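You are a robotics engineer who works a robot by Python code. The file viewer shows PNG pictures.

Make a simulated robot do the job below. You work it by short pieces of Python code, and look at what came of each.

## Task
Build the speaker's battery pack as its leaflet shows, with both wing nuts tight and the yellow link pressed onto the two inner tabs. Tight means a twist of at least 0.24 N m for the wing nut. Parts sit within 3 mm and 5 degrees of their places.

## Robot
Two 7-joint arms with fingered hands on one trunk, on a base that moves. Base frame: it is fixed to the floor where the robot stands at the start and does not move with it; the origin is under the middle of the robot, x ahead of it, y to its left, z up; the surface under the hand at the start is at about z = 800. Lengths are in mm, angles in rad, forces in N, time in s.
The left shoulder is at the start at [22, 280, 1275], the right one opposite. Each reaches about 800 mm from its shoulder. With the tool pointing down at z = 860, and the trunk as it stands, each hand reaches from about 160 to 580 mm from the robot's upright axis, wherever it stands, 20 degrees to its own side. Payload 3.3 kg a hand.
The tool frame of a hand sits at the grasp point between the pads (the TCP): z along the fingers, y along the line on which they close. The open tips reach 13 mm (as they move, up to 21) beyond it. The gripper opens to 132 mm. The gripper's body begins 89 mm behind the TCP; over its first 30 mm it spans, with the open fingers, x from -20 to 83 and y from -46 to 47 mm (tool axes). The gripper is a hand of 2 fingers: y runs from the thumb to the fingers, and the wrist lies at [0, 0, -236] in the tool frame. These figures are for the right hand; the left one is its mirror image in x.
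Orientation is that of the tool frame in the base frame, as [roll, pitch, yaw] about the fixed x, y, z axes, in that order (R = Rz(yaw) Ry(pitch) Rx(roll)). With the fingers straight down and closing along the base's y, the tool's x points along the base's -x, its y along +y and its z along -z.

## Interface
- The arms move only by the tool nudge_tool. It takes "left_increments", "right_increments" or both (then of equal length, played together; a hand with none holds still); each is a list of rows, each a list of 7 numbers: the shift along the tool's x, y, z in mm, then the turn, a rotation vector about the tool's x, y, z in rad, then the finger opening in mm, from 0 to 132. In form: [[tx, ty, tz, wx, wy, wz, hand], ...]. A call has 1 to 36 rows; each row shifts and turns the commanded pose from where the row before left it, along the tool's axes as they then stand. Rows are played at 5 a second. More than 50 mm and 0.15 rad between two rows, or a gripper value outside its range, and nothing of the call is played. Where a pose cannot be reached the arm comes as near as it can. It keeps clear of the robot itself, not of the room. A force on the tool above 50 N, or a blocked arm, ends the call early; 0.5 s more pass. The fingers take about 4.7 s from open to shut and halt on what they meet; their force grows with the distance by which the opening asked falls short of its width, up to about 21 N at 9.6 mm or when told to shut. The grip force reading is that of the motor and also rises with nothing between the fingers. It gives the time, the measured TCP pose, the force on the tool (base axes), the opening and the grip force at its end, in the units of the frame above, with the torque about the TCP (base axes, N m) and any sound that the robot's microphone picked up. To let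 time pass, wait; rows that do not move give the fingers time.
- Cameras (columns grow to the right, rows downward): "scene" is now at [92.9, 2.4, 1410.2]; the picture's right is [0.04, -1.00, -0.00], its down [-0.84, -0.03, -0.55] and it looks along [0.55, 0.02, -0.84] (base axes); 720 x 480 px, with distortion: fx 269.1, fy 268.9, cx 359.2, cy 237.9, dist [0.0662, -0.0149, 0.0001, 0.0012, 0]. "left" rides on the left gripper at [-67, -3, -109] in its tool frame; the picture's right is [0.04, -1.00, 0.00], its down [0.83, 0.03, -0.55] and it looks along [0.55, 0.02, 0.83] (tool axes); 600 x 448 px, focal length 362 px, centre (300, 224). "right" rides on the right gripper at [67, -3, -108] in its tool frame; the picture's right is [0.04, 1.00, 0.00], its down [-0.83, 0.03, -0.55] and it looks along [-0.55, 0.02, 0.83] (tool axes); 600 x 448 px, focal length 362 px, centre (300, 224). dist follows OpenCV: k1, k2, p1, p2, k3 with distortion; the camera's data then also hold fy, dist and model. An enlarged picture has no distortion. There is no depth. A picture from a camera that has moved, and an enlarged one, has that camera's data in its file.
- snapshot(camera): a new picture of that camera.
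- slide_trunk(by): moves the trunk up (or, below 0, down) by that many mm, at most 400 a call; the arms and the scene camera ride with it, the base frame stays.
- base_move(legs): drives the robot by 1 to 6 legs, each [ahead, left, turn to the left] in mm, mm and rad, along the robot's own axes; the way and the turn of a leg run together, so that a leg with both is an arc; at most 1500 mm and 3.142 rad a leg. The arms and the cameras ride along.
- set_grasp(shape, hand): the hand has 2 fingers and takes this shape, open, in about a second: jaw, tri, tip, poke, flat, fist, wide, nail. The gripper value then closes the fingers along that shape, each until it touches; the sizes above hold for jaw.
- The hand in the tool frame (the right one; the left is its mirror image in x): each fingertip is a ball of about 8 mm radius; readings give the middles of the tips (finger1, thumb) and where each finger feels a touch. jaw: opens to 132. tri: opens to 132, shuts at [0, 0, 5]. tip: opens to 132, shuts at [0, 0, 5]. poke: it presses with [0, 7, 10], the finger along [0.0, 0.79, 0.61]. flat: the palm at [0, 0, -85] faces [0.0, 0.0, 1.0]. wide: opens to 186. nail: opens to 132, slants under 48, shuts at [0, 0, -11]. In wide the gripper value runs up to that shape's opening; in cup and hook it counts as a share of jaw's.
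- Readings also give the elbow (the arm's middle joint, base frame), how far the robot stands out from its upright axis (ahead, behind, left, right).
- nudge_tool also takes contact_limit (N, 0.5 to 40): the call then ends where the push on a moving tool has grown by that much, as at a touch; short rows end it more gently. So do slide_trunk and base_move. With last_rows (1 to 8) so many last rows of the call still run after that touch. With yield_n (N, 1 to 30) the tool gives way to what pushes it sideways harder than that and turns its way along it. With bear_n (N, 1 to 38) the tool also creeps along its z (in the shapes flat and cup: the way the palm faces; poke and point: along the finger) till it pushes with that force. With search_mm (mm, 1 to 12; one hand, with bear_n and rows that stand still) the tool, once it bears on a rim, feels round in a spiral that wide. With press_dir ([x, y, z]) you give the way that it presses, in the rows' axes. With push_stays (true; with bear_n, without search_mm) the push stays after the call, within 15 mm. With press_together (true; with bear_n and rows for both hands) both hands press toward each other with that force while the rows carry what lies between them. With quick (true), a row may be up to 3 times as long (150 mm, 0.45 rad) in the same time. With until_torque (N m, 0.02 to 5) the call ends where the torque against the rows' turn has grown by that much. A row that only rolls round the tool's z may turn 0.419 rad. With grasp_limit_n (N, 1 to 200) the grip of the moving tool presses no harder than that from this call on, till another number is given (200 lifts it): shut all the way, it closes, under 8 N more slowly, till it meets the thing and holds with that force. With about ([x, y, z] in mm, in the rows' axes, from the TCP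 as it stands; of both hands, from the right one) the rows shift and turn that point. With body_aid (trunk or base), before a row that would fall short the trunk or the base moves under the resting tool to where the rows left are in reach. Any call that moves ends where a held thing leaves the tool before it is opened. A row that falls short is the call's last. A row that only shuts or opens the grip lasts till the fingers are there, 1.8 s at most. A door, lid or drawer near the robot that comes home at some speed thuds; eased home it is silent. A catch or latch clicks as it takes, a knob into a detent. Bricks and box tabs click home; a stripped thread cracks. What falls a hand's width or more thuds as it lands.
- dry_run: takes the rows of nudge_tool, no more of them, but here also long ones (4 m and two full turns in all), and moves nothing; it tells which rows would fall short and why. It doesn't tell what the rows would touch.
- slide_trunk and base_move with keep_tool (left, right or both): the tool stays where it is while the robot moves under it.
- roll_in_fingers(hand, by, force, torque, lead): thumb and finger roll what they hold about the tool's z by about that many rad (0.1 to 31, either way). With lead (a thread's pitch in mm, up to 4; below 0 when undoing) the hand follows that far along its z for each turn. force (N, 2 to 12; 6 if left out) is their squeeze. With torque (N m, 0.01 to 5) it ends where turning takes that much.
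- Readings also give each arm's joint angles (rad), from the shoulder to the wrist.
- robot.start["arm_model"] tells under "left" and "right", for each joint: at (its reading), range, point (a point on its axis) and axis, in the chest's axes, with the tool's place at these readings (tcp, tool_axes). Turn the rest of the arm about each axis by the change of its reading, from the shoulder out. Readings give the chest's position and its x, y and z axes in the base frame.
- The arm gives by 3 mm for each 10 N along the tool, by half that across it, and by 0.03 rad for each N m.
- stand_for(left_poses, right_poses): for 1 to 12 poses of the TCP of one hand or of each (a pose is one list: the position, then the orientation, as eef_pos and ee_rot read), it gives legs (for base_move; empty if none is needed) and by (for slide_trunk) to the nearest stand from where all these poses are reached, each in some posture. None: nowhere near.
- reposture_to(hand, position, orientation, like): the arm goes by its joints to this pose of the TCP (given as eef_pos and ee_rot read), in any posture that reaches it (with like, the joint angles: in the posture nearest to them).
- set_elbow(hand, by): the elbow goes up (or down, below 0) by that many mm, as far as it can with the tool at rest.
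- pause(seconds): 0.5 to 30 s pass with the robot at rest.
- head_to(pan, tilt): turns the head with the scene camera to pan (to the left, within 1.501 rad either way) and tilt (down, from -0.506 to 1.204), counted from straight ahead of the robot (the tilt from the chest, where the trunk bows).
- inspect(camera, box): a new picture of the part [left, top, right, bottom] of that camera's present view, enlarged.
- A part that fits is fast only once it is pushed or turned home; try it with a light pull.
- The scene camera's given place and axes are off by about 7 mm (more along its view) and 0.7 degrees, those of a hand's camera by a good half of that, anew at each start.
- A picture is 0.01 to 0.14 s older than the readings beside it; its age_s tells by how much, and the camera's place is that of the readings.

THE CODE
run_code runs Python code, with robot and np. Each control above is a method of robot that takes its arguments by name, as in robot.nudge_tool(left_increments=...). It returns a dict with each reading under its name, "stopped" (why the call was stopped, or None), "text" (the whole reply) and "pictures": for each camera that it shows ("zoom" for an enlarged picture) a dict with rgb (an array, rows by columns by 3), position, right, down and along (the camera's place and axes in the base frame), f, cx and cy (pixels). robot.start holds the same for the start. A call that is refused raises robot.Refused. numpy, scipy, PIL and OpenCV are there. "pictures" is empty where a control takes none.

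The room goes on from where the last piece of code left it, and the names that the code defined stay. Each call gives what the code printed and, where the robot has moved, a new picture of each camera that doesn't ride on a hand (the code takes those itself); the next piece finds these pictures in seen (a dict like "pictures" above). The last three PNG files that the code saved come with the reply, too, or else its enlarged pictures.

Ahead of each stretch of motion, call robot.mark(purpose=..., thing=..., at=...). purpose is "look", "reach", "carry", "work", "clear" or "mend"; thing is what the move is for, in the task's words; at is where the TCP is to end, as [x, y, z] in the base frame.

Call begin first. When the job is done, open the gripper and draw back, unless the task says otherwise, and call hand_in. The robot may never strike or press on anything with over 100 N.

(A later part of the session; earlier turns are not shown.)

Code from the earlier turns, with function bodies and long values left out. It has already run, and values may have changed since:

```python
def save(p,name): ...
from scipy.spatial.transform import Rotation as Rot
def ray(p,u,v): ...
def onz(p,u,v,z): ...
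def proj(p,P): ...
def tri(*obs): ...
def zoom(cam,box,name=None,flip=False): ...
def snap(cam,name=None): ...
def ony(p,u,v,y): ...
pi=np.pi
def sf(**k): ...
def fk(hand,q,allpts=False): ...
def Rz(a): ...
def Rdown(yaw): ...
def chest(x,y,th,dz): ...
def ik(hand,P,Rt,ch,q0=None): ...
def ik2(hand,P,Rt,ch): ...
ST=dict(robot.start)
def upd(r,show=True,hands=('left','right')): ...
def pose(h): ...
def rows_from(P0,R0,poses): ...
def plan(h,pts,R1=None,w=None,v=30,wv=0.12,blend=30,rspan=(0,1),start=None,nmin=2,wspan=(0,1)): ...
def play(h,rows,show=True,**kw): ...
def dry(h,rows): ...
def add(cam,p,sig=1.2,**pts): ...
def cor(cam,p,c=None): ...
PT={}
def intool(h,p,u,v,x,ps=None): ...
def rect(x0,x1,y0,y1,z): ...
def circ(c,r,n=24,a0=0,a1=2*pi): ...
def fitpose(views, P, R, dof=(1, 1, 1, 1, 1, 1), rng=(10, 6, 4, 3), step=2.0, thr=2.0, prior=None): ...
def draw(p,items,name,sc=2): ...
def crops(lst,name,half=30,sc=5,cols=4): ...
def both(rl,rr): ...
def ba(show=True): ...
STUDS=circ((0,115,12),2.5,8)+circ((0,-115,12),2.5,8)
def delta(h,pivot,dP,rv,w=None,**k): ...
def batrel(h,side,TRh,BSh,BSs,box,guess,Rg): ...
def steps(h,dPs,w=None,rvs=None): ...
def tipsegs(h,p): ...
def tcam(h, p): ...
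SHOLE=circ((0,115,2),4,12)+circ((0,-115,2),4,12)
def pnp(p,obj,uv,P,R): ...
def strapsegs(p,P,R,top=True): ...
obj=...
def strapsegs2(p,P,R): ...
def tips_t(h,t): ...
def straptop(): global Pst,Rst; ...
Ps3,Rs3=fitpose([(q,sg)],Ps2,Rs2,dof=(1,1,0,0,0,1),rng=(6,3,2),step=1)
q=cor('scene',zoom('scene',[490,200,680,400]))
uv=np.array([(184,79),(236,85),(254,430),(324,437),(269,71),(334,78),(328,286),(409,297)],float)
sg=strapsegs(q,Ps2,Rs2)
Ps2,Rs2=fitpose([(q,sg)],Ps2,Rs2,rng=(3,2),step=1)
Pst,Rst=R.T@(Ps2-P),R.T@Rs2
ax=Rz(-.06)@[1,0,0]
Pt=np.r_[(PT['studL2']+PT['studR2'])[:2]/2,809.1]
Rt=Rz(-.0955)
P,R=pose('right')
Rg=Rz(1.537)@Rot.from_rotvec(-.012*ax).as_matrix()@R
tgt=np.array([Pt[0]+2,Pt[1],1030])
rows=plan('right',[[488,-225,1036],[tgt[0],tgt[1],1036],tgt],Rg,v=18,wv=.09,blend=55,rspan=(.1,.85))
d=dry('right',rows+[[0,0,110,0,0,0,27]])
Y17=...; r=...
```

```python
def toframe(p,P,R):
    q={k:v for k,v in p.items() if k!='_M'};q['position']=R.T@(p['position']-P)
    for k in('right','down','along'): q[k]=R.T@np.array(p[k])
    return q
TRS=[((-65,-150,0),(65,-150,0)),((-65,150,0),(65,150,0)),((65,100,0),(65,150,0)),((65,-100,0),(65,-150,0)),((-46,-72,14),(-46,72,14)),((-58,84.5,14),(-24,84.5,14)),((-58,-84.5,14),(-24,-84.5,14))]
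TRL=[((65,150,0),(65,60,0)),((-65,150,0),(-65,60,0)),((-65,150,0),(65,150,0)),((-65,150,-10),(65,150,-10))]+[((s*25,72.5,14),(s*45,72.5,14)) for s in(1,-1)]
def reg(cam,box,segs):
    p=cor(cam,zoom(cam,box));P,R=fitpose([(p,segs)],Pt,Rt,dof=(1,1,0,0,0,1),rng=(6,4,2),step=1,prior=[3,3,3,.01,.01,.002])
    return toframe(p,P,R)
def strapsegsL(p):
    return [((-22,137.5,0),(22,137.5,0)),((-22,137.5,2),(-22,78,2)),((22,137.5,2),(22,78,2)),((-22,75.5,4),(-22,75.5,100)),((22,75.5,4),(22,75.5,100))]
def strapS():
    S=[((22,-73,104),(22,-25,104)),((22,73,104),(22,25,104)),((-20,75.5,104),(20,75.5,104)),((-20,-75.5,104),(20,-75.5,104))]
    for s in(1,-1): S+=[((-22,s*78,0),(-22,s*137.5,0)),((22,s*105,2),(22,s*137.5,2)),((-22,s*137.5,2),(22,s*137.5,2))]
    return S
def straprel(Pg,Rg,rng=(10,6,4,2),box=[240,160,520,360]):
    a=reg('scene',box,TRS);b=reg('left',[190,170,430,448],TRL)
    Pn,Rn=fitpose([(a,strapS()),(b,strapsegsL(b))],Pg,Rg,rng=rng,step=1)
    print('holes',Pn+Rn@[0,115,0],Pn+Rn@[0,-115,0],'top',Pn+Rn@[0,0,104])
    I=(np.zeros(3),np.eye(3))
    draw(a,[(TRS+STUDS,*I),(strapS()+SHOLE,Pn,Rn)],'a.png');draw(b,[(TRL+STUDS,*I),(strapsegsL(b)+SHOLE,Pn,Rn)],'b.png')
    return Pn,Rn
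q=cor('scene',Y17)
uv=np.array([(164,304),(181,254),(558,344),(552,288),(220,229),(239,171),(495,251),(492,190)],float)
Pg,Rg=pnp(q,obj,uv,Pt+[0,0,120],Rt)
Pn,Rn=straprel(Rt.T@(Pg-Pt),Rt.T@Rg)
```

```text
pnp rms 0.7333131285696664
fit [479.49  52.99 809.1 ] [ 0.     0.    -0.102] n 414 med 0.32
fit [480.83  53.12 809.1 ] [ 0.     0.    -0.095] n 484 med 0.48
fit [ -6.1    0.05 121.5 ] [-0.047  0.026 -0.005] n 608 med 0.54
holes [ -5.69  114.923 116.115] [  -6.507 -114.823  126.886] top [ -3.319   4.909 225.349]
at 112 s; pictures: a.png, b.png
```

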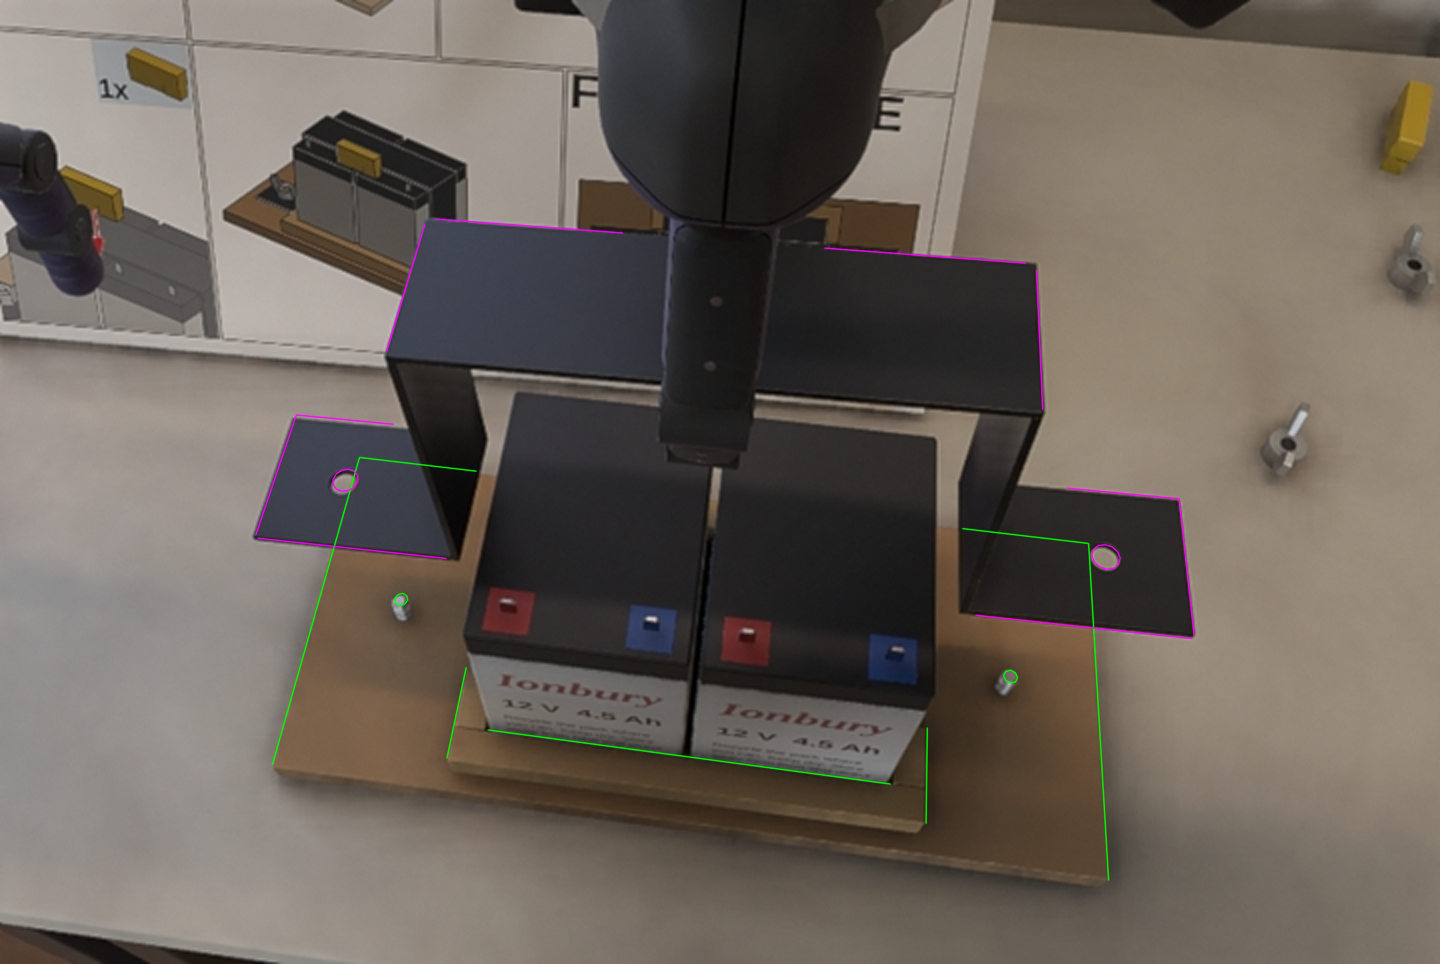

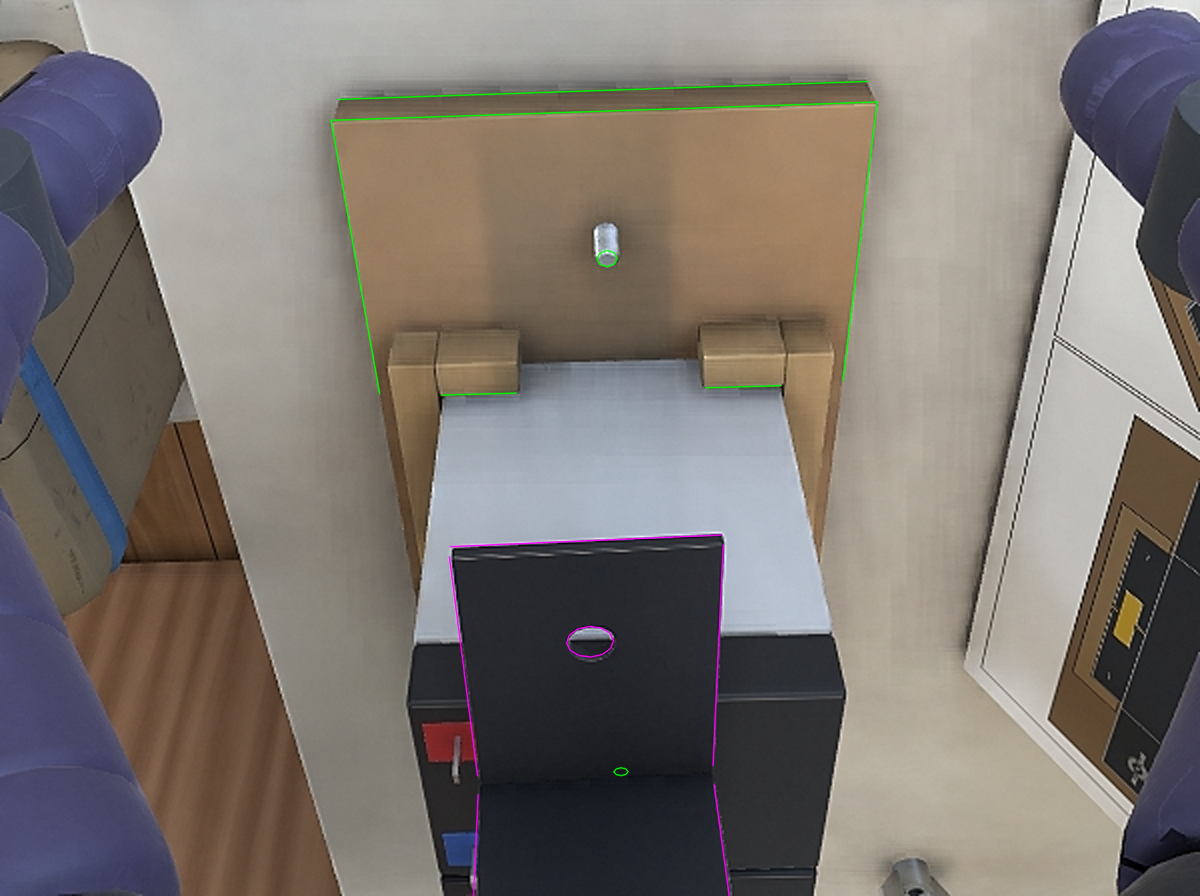

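```python
P,R=pose('right')
robot.mark(purpose='carry',thing='strap',at=[483,51,925])
dP=[Rt@[1.2,0,-2],Rt@[1.3,0,-3],Rt@[.9,0,-4],Rt@[0,0,-4],Rt@[0,0,-4],Rt@[0,0,-4],Rt@[0,0,-4],Rt@[0,-.2,-4],Rt@[0,-.2,-4],Rt@[0,-.2,-4],Rt@[0,-.1,-3]]
rv=[Rt@[0,-.01,.002],Rt@[0,-.01,.002],Rt@[0,-.008,.002]]
r=play('right',steps('right',dP,rvs=rv),contact_limit=2.8)
Pn,Rn=straprel(np.array([0,-.7,81.5]),Rot.from_rotvec([-.047,0,0]).as_matrix(),rng=(14,8,4,2))
```

```text
t 114.2 stopped: None
  > right_touch: [[0.1, 25.7, -6.3], [0.5, -17.3, -3.1]]
  > right joints allow a turn about the tool's z of: [2.443, -3.84]
  right [482.6, 55.0, 989.8] [-3.042, 0.006, -1.656] F [-1.1, -0.5, -3.6] T [-0.04, 0.01, 0.02] w 27.4 g 0.0 q [2.403, -0.12, -1.824, 1.855, -1.035, 0.562, 0.552]
fit [479.42  53.35 809.1 ] [ 0.     0.    -0.095] n 423 med 0.33
fit [480.81  53.12 809.1 ] [ 0.     0.    -0.095] n 477 med 0.49
fit [-1.14  0.5  80.91] [-0.023  0.006 -0.002] n 725 med 0.5
holes [ -0.985 115.471  78.244] [  -1.295 -114.467   83.575] top [ -0.481   2.911 184.879]
at 114 s; pictures: scene, a.png, b.png
```

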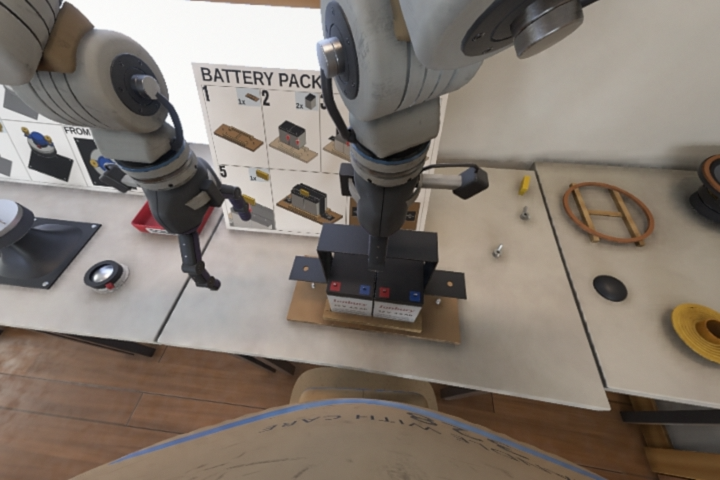

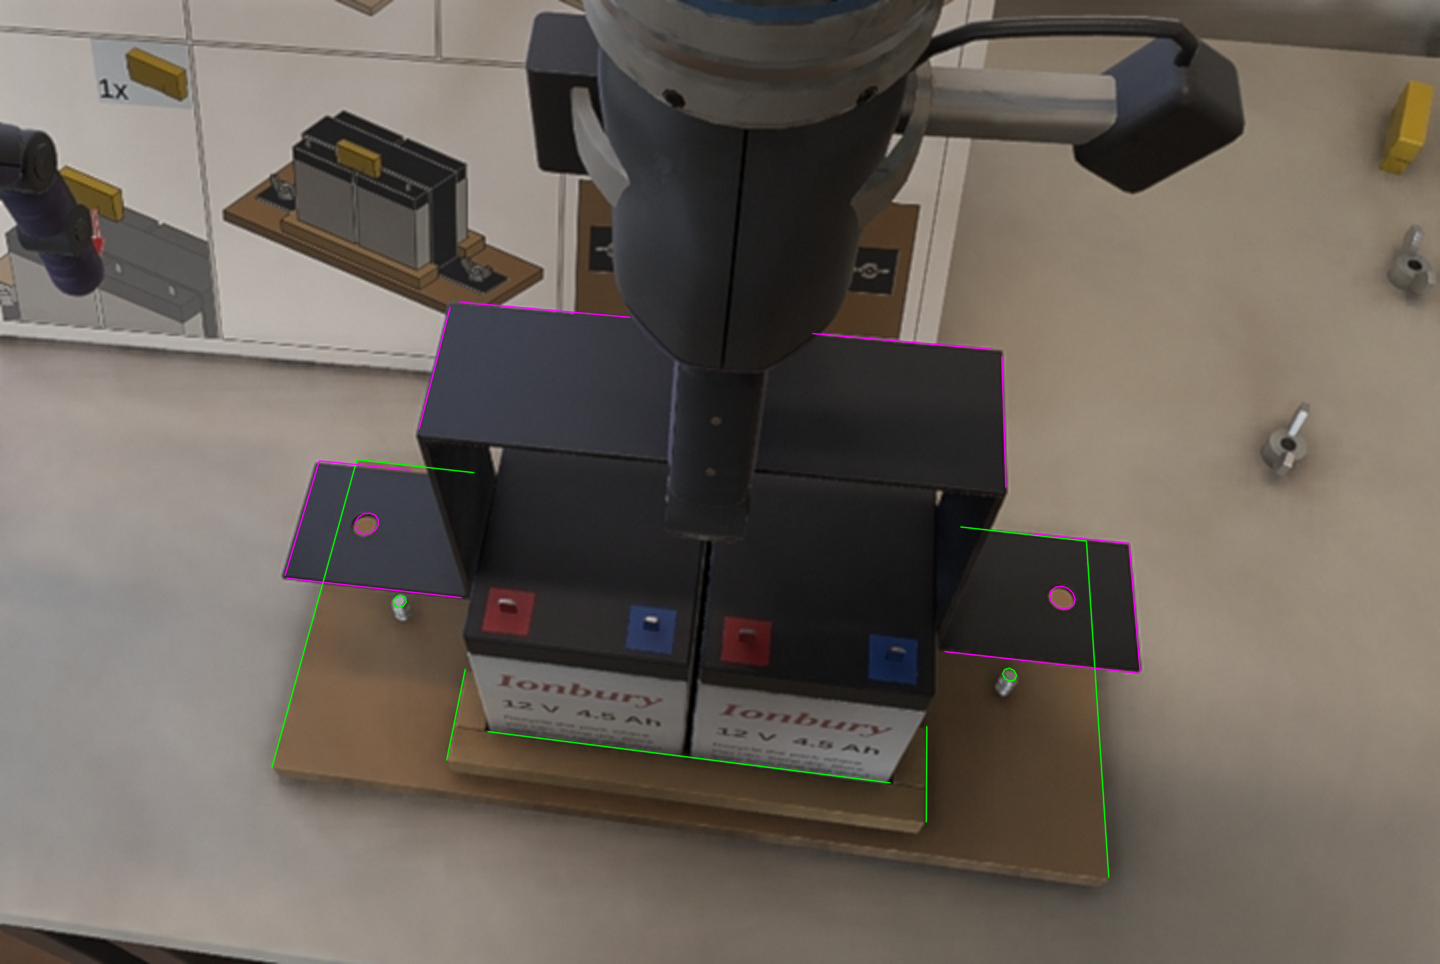

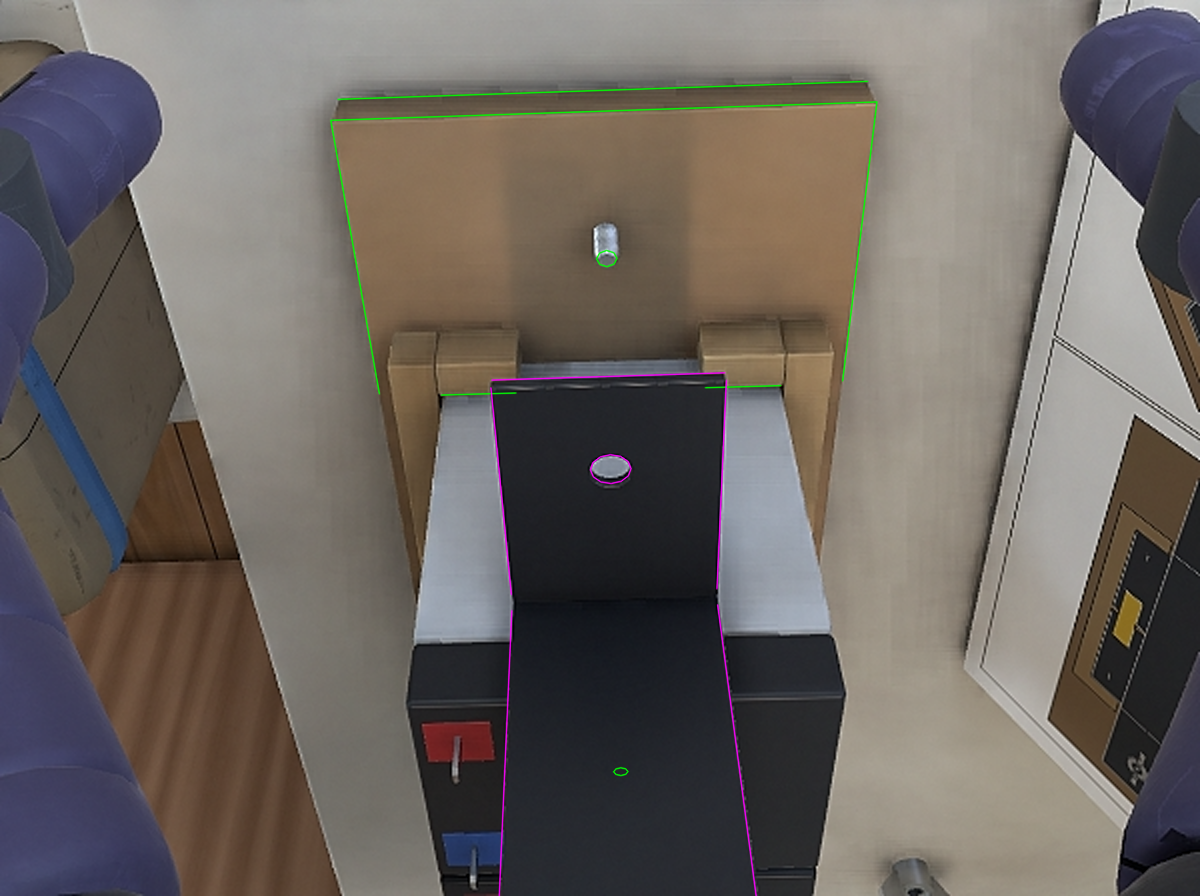

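```python
dP=[Rt@[1.1,-2.4,-53]*x for x in np.array([.5,1,1.3,1.3,1.3,1.3,1.3,1,.6,.4])/10]
r=play('right',steps('right',dP),contact_limit=3)
if not r['stopped']:
    r=play('right',steps('right',[[0,0,0]]*4,w=[30,33,33,33],rvs=[Rt@[0,.025,0]]*2));print(r['right_fingertips'])
straptop()
P,R=pose('right');Rg=Rt.T@R@Rst;e=Rot.from_matrix(Rg).as_euler('xyz');print(e)
Rg=Rot.from_euler('xyz',[-.01,e[1],0]).as_matrix()
Pn,Rn=straprel(np.array([1,.5,129])-Rg@[0,0,104],Rg,rng=(14,8,4,2))
```

```text
t 117.0 stopped: None
  > right_touch: [[-0.1, 26.0, -6.5], [0.2, -18.5, -1.3]]
  > right joints allow a turn about the tool's z of: [2.443, -3.142]
  right [485.5, 52.1, 937.7] [-3.042, 0.003, -1.656] F [-0.6, -0.4, -3.6] T [0.01, -0.02, 0.01] w 26.7 g 0.1 q [2.299, -0.155, -1.904, 1.899, -0.983, 0.417, 0.59]
t 119.3 stopped: None
  > left_mean force: [0.05, -0.14, -0.01]
  > right_mean force: [-0.03, -0.14, -0.36]
  > right joints allow a turn about the tool's z of: [2.618, -3.316]
  right [485.9, 50.4, 937.3] [-3.093, 0.001, -1.655] F [0.1, 0.2, 0.2] T [-0.02, 0.01, 0.03] w 32.7 g 0.0 q [2.281, -0.141, -1.915, 1.861, -0.976, 0.468, 0.546]
[[-0.3, 24.2, 5.1], [-0.1, -24.8, 4.7]]
fit [ 7.33  0.06 89.46] [ 3.139  0.024 -1.555] n 184 med 0.31
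top in tool [  7.06    2.581 -14.507]
[-0.    -0.073 -0.005]
fit [479.37  53.   809.1 ] [ 0.     0.    -0.099] n 517 med 0.26
fit [480.97  53.01 809.1 ] [ 0.     0.    -0.095] n 469 med 0.45
fit [13.51  2.29 23.12] [ 0.065 -0.07   0.022] n 270 med 0.34
holes [ 10.47  117.011  30.568] [  16.555 -112.426   15.671] top [  6.369  -4.619 126.643]
at 119 s; pictures: scene, a.png, b.png
```

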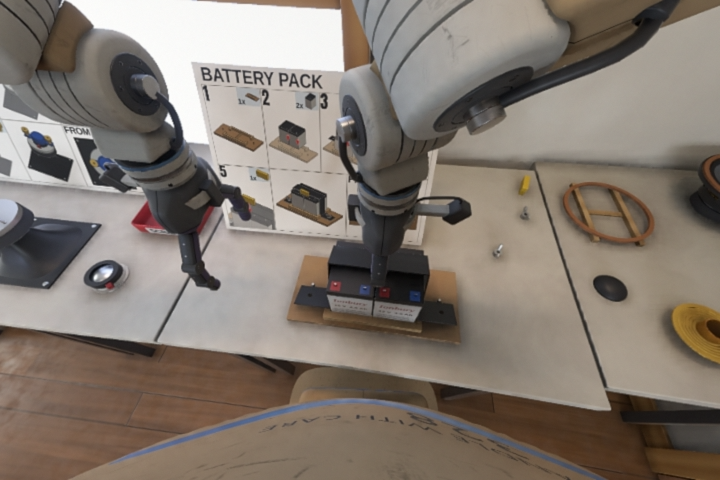

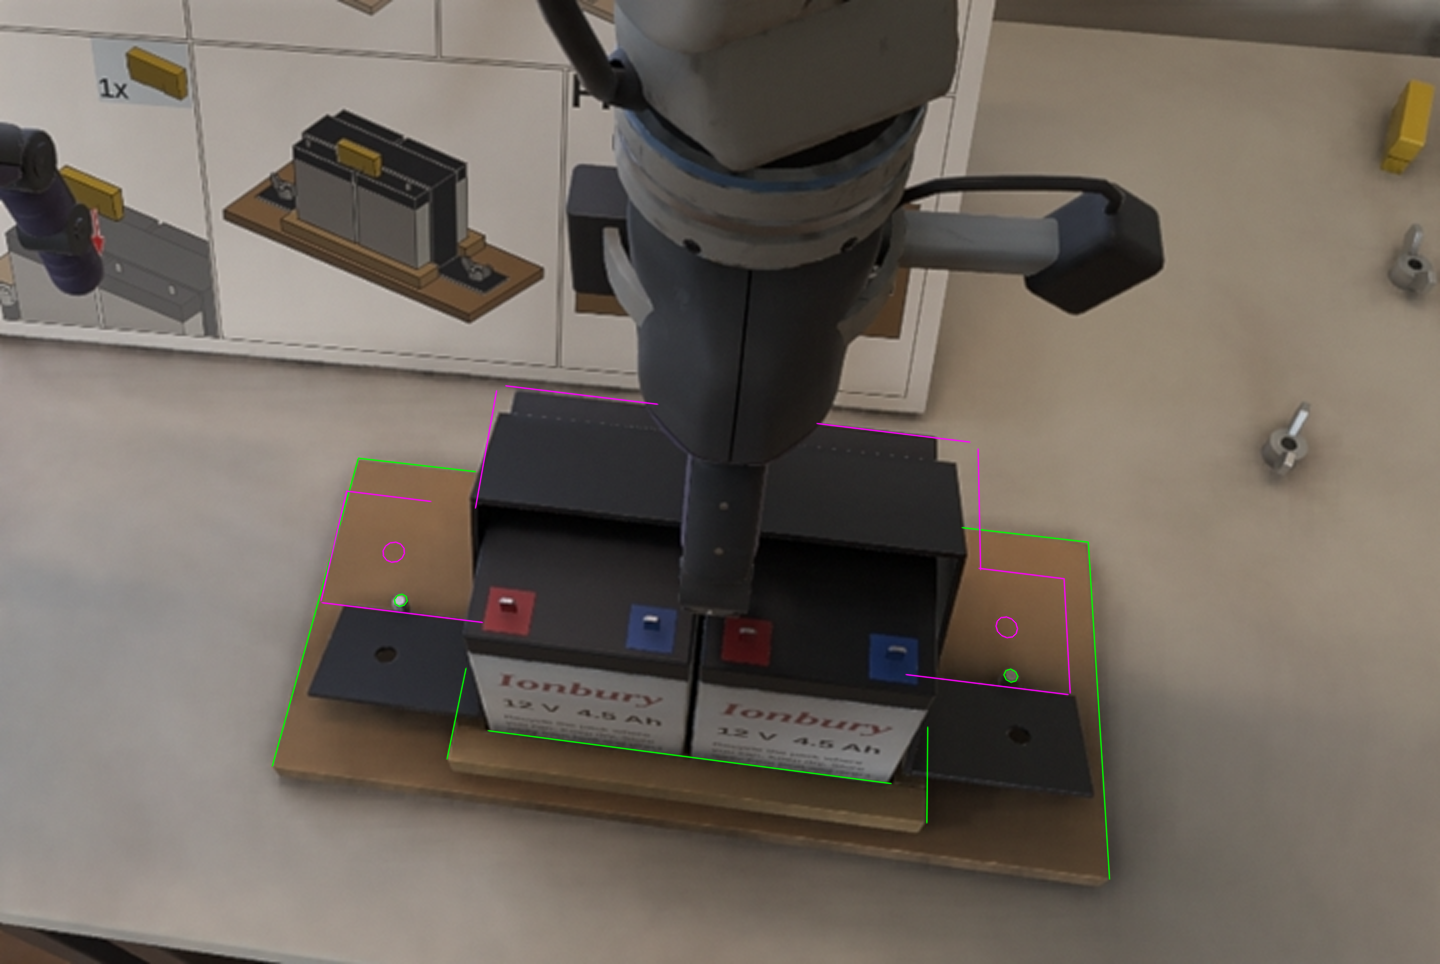

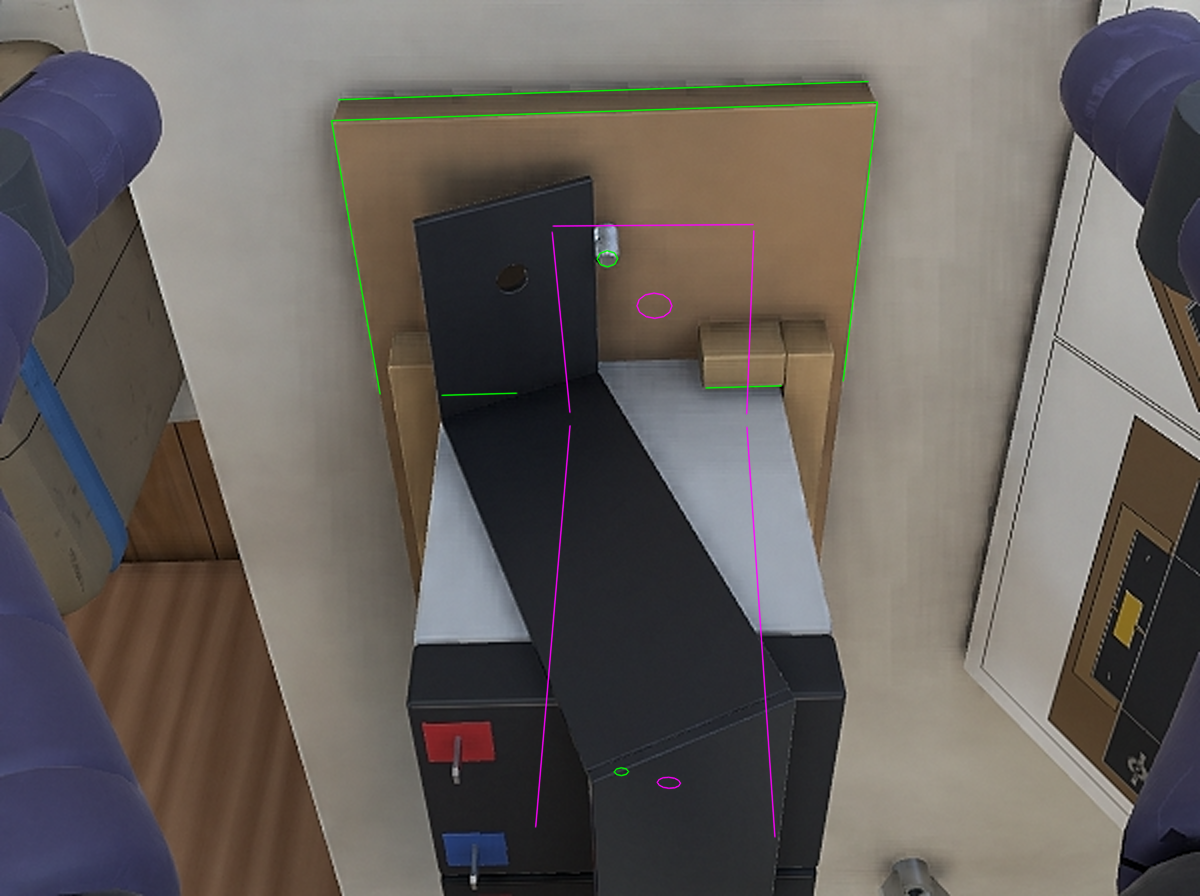

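```python
a=reg('scene',[240,160,520,360],TRS)
uv=np.array([(309,694),(343,607),(1093,795),(1075,697),(471,495),(500,414),(966,553),(955,463)],float)/2
Pg,Rg=pnp(a,obj,uv,np.array([-25,0,14.]),Rot.from_rotvec([0,.35,0]).as_matrix())
Pn,Rn=straprel(Pg,Rg,rng=(4,2))
print((obj-[0,0,2])@Rn.T+Pn)
P,R=pose('right');print([Rt.T@(P+R@t-Pt) for t in ST['right_fingertips']])
snap('right','a.png');zoom('scene',[300,210,470,340],'c.png');
```

```text
fit [479.36  53.   809.1 ] [ 0.     0.    -0.098] n 519 med 0.26
pnp rms 0.47826025087767804
fit [479.38  52.99 809.1 ] [ 0.     0.    -0.099] n 514 med 0.27
fit [480.97  53.   809.1 ] [ 0.     0.    -0.095] n 468 med 0.45
fit [-24.45  -1.03  15.32] [-0.002  0.373 -0.003] n 740 med 0.27
holes [-24.206 113.974  15.077] [ -24.684 -116.025   15.567] top [ 13.484  -0.898 112.159]
[[ -44.644  136.533   23.052]
 [  -3.675  136.414    7.006]
 [ -45.215 -138.465   23.638]
 [  -4.246 -138.585    7.591]
 [  -7.573   74.659  118.159]
 [  33.396   74.539  102.112]
 [  -7.887  -76.341  118.481]
 [  33.082  -76.46   102.434]]
[array([-16.899,  -2.794, 121.931]), array([ 32.023,  -2.444, 124.71 ])]
at 119 s; pictures: b.png, a.png, c.png
```

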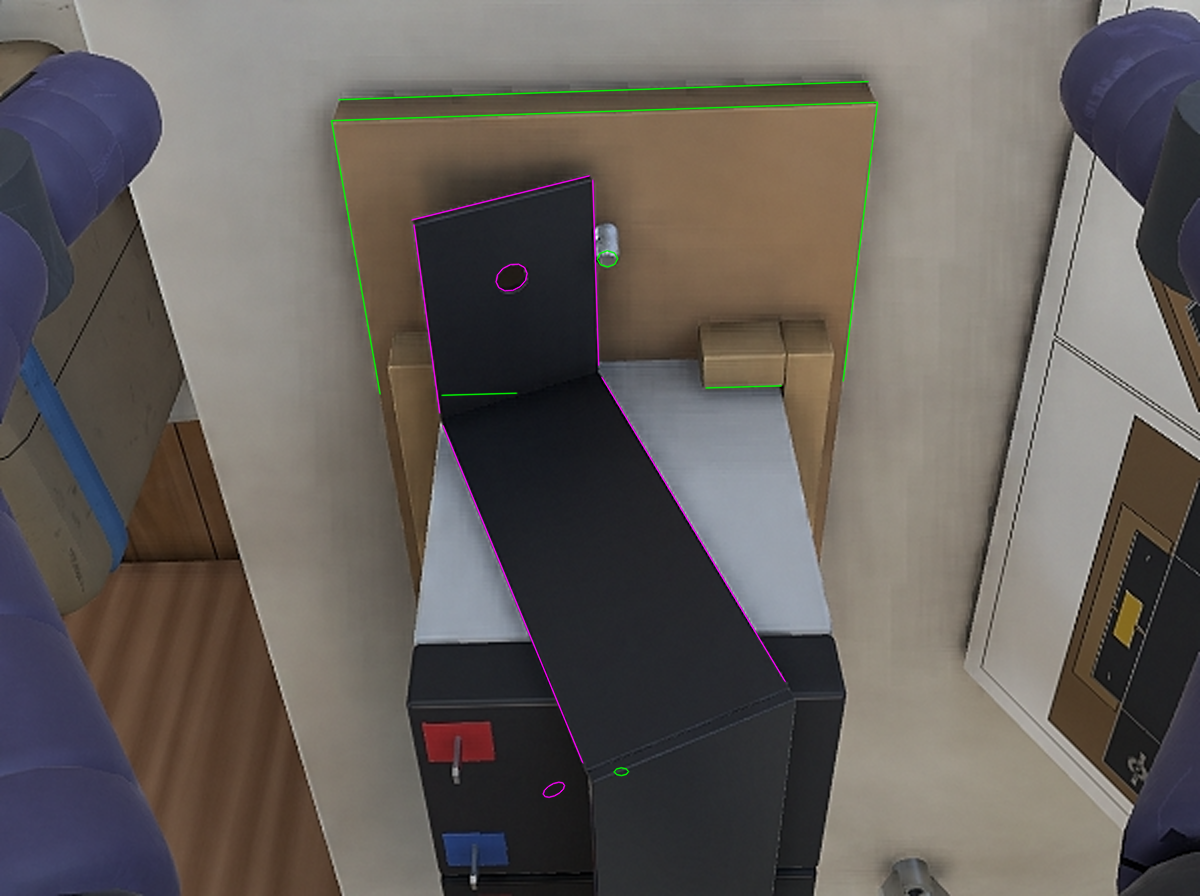

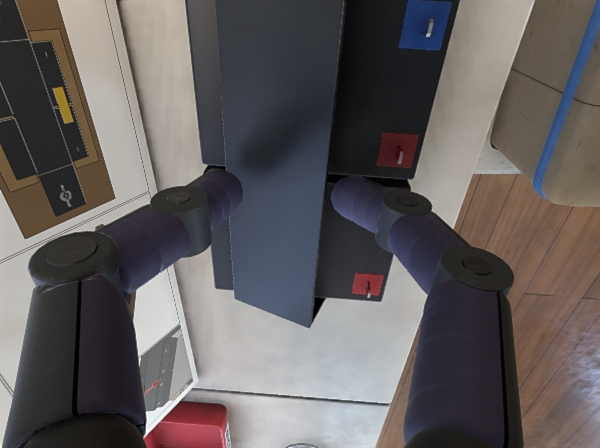

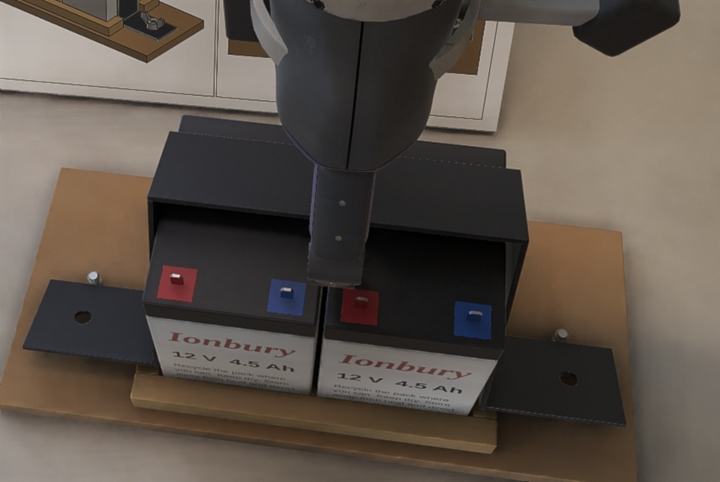

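```python
def T2B(p): return Pt+Rt@np.array(p,float)
def B2T(p): return Rt.T@(np.array(p,float)-Pt)
def Ry(a): return Rot.from_euler('y',a).as_matrix()
def tipsT(h='right'):
    P,R=pose(h);print('tips(T)',[B2T(P+R@t).round(1) for t in ST[h+'_fingertips']],'touch(T)',[B2T(P+R@t).round(1) for t in r.get(h+'_touch',[]) if t is not None])
robot.mark(purpose='mend',thing='strap',at=list(T2B([11,0,114])))
Rm=Rt@Ry(.06)@Rdown(-pi/2)
r=play('right',[[0,0,0,0,0,0,48]],show=False)
r=play('right',plan('right',T2B([11,0,119]),Rm,v=4,wv=.04),contact_limit=4);tipsT()
if not r['stopped']:
    r=play('right',[[0,0,0,0,0,0,48]]*5,bear_n=7);tipsT()
snap('right','a.png');zoom('left',[190,170,430,448],'b.png');
```

```text
t 121.3 stopped: None
  > right_touch: [-, [-0.1, -33.5, 13.0]]
  > right joints allow a turn about the tool's z of: [2.618, -2.443]
  right [489.2, 52.5, 927.5] [3.088, 0.005, -1.664] F [0.1, -0.7, 0.5] T [-0.04, -0.05, -0.02] w 47.6 g 0.0 q [2.218, -0.136, -1.96, 1.758, -0.956, 0.55, 0.459]
tips(T) [array([-22.6,  -0.7, 115. ]), array([ 41.9,   0.5, 111.7])] touch(T) [array([ 42.9,  -0.2, 103.6])]
t 122.4 stopped: None
  > left_mean force: [-0.2, 0.21, -0.01]
  > right_mean force: [0.8, -0.38, 5.18]
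  > right_touch: [-, [0.5, -32.3, 12.6]]
  > right joints allow a turn about the tool's z of: [2.618, -2.269]
  right [490.2, 53.2, 926.3] [3.088, 0.005, -1.666] F [0.3, -0.9, 7.1] T [-0.04, -0.28, -0.03] w 47.6 g 0.0 q [2.215, -0.138, -1.962, 1.754, -0.958, 0.55, 0.457]
tips(T) [array([-21.7,   0.2, 113.8]), array([ 42.8,   1.2, 110.5])] touch(T) [array([ 42.6,  -0.1, 102.9])]
at 122 s; pictures: scene, a.png, b.png
```

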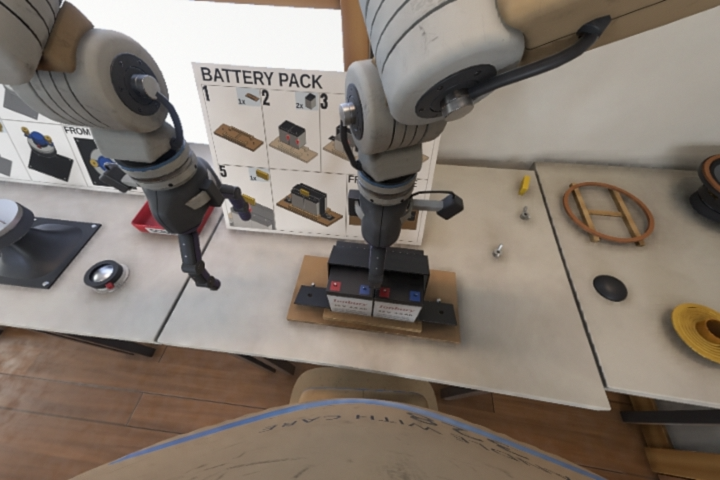

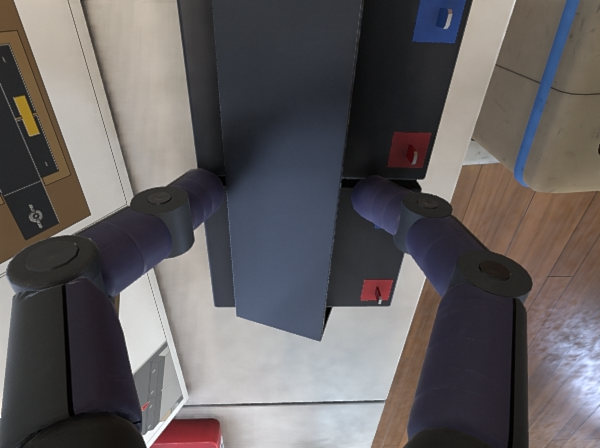

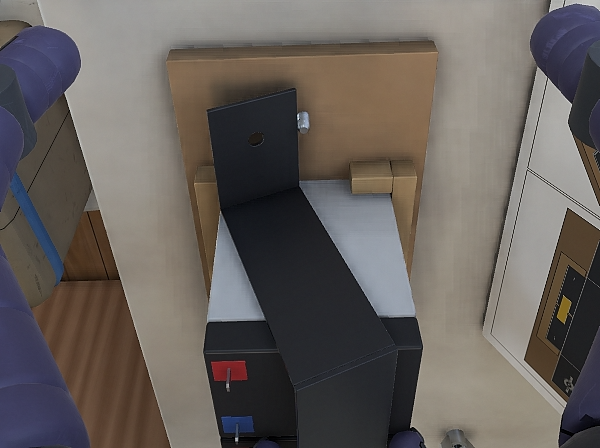

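```python
path=np.array([(42.5,106.5),(41,106.7),(38.5,107),(36,107.3),(33,107.7),(30,108.2),(27,108.7),(24.4,109.3)])
r=play('right',steps('right',[Rt@[d[0],0,d[1]] for d in np.diff(path,axis=0)]));tipsT()
def strapguess(th):
    Rg=Ry(th);return np.array([-24,-1,14.8])-Rg@[.5,0,0],Rg
zoom('left',[190,170,430,448],'c.png');snap('right','a.png');
```

```text
t 124.3 stopped: None
  > right_touch: [-, [-0.2, -45.3, 13.1]]
  > right joints allow a turn about the tool's z of: [2.618, -2.793]
  right [477.2, 55.1, 927.6] [3.101, 0.004, -1.669] F [15.0, -1.0, 1.1] T [0.0, -0.29, 0.04] w 57.1 g 0.0 q [2.222, -0.136, -1.922, 1.815, -0.969, 0.515, 0.524]
tips(T) [array([-34.8,   0.9, 114.7]), array([ 39.1,   0.6, 110.7])] touch(T) [array([ 42.7,   1.2, 103.6])]
at 125 s; pictures: scene, c.png, a.png
```

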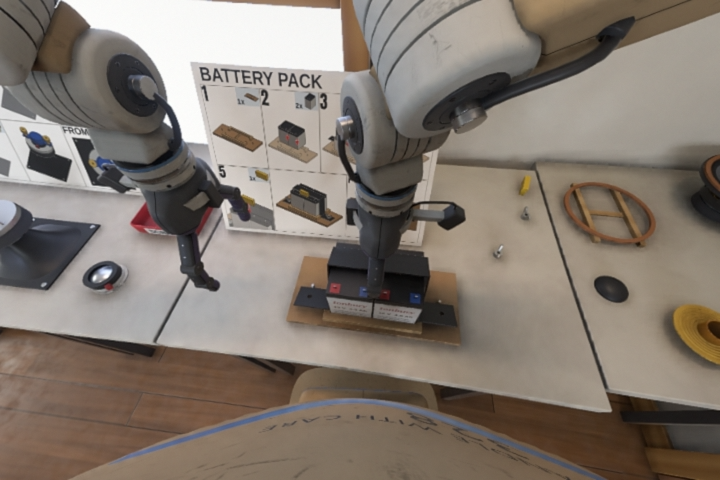

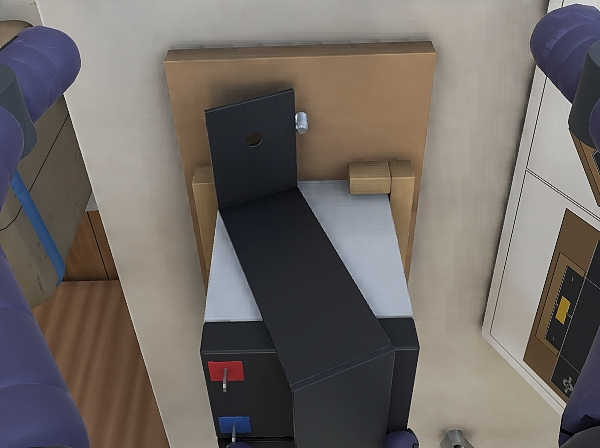

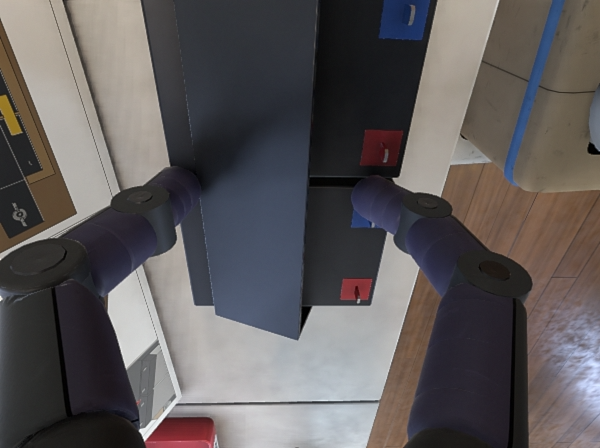

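```python
zoom('right',[110,130,250,235],'a.png')
r=play('right',steps('right',[Rt@[3,0,0],Rt@[5,0,0],Rt@[5,0,0],Rt@[3,0,0],[0,0,0]]));tipsT()
zoom('right',[130,130,270,235],'b.png');zoom('left',[290,370,410,448],'c.png');
```

```text
t 126.7 stopped: None
  > right_touch: [-, [-0.5, -29.2, 12.6]]
  > right joints allow a turn about the tool's z of: [2.618, -2.443]
  right [493.7, 53.3, 926.8] [3.097, 0.004, -1.672] F [14.5, -1.3, -0.1] T [-0.03, -0.19, 0.04] w 43.1 g 0.0 q [2.215, -0.136, -1.953, 1.758, -0.97, 0.538, 0.464]
tips(T) [array([-18.2,   0.8, 114.1]), array([ 40.6,   0.9, 112.3])] touch(T) [array([ 43.1,   1.2, 103.8])]
at 127 s; pictures: scene, a.png, b.png, c.png
```

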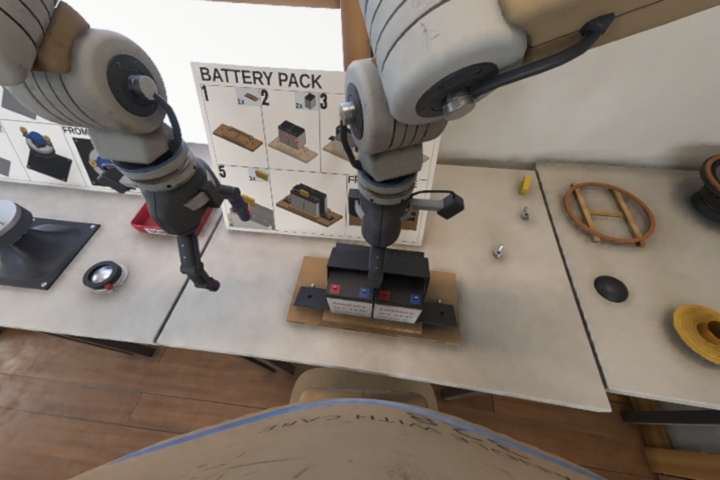

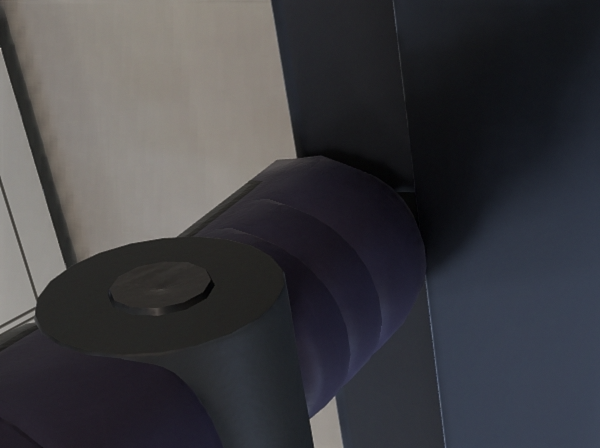

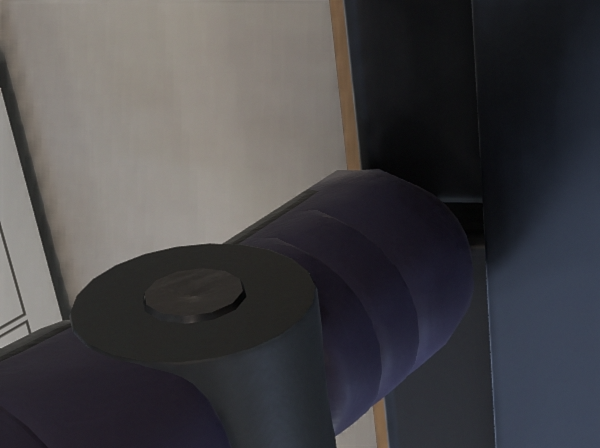

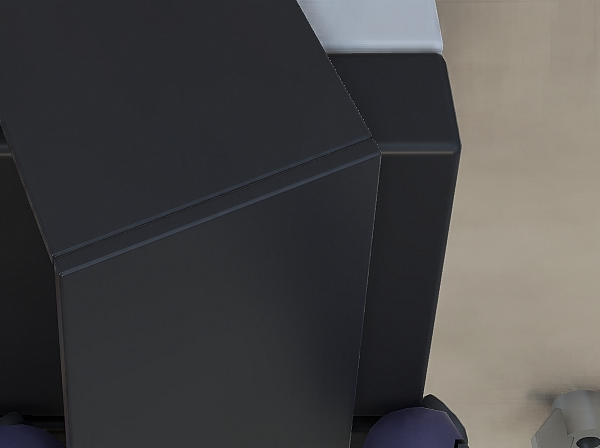

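```python
r=play('right',[[0,0,0,0,0,0,54],[0,0,0,0,0,0,54]]);tipsT()
if abs(r['right_contact_force'][0])<4:
    r=play('right',steps('right',[[0,0,1.5],[0,0,1.5]]));tipsT()
print(r['right_fingertips'])
Pn,Rn=straprel(Pn,Rn,rng=(6,4,2));print((obj-[0,0,2])[4:]@Rn.T+Pn)
zoom('right',[130,130,270,235],'a.png');zoom('left',[290,370,410,448],'c.png');
```

```text
t 128.4 stopped: None
  > left_mean force: [0.07, -0.08, -0.12]
  > right_mean force: [-0.01, -0.01, 0.39]
  > right joints allow a turn about the tool's z of: [2.618, -2.269]
  right [495.8, 52.4, 926.3] [3.103, 0.0, -1.674] F [-0.6, 0.0, -0.4] T [-0.02, 0.04, -0.01] w 54.4 g 0.1 q [2.213, -0.141, -1.963, 1.742, -0.97, 0.541, 0.452]
tips(T) [array([-18.5,   0.3, 112.9]), array([ 52.3,  -0.9, 111. ])] touch(T) []
t 129.2 stopped: None
  > right joints allow a turn about the tool's z of: [2.618, -2.618]
  right [486.9, 53.1, 929.2] [3.083, 0.008, -1.665] F [-0.6, -0.1, -0.1] T [0.03, -0.01, 0.0] w 54.4 g 0.0 q [2.215, -0.127, -1.944, 1.761, -0.97, 0.552, 0.459]
tips(T) [array([-27.5,  -0.2, 116.5]), array([ 43.2,  -0.6, 113.2])] touch(T) []
[[0.1, 35.0, 5.7], [0.7, -35.8, 4.8]]
fit [478.89  53.28 809.1 ] [ 0.     0.    -0.098] n 532 med 0.25
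fit [479.49  53.88 809.1 ] [ 0.     0.    -0.094] n 465 med 0.46
fit [-24.37  -1.    15.94] [-0.001  0.377 -0.004] n 696 med 0.25
holes [-24.011 114.     15.84 ] [ -24.733 -115.999   16.034] top [ 13.892  -1.039 112.642]
[[ -7.064  74.533 118.813]
 [ 33.85   74.391 102.625]
 [ -7.538 -76.466 118.94 ]
 [ 33.376 -76.608 102.752]]
at 129 s; pictures: scene, b.png, a.png, c.png
```

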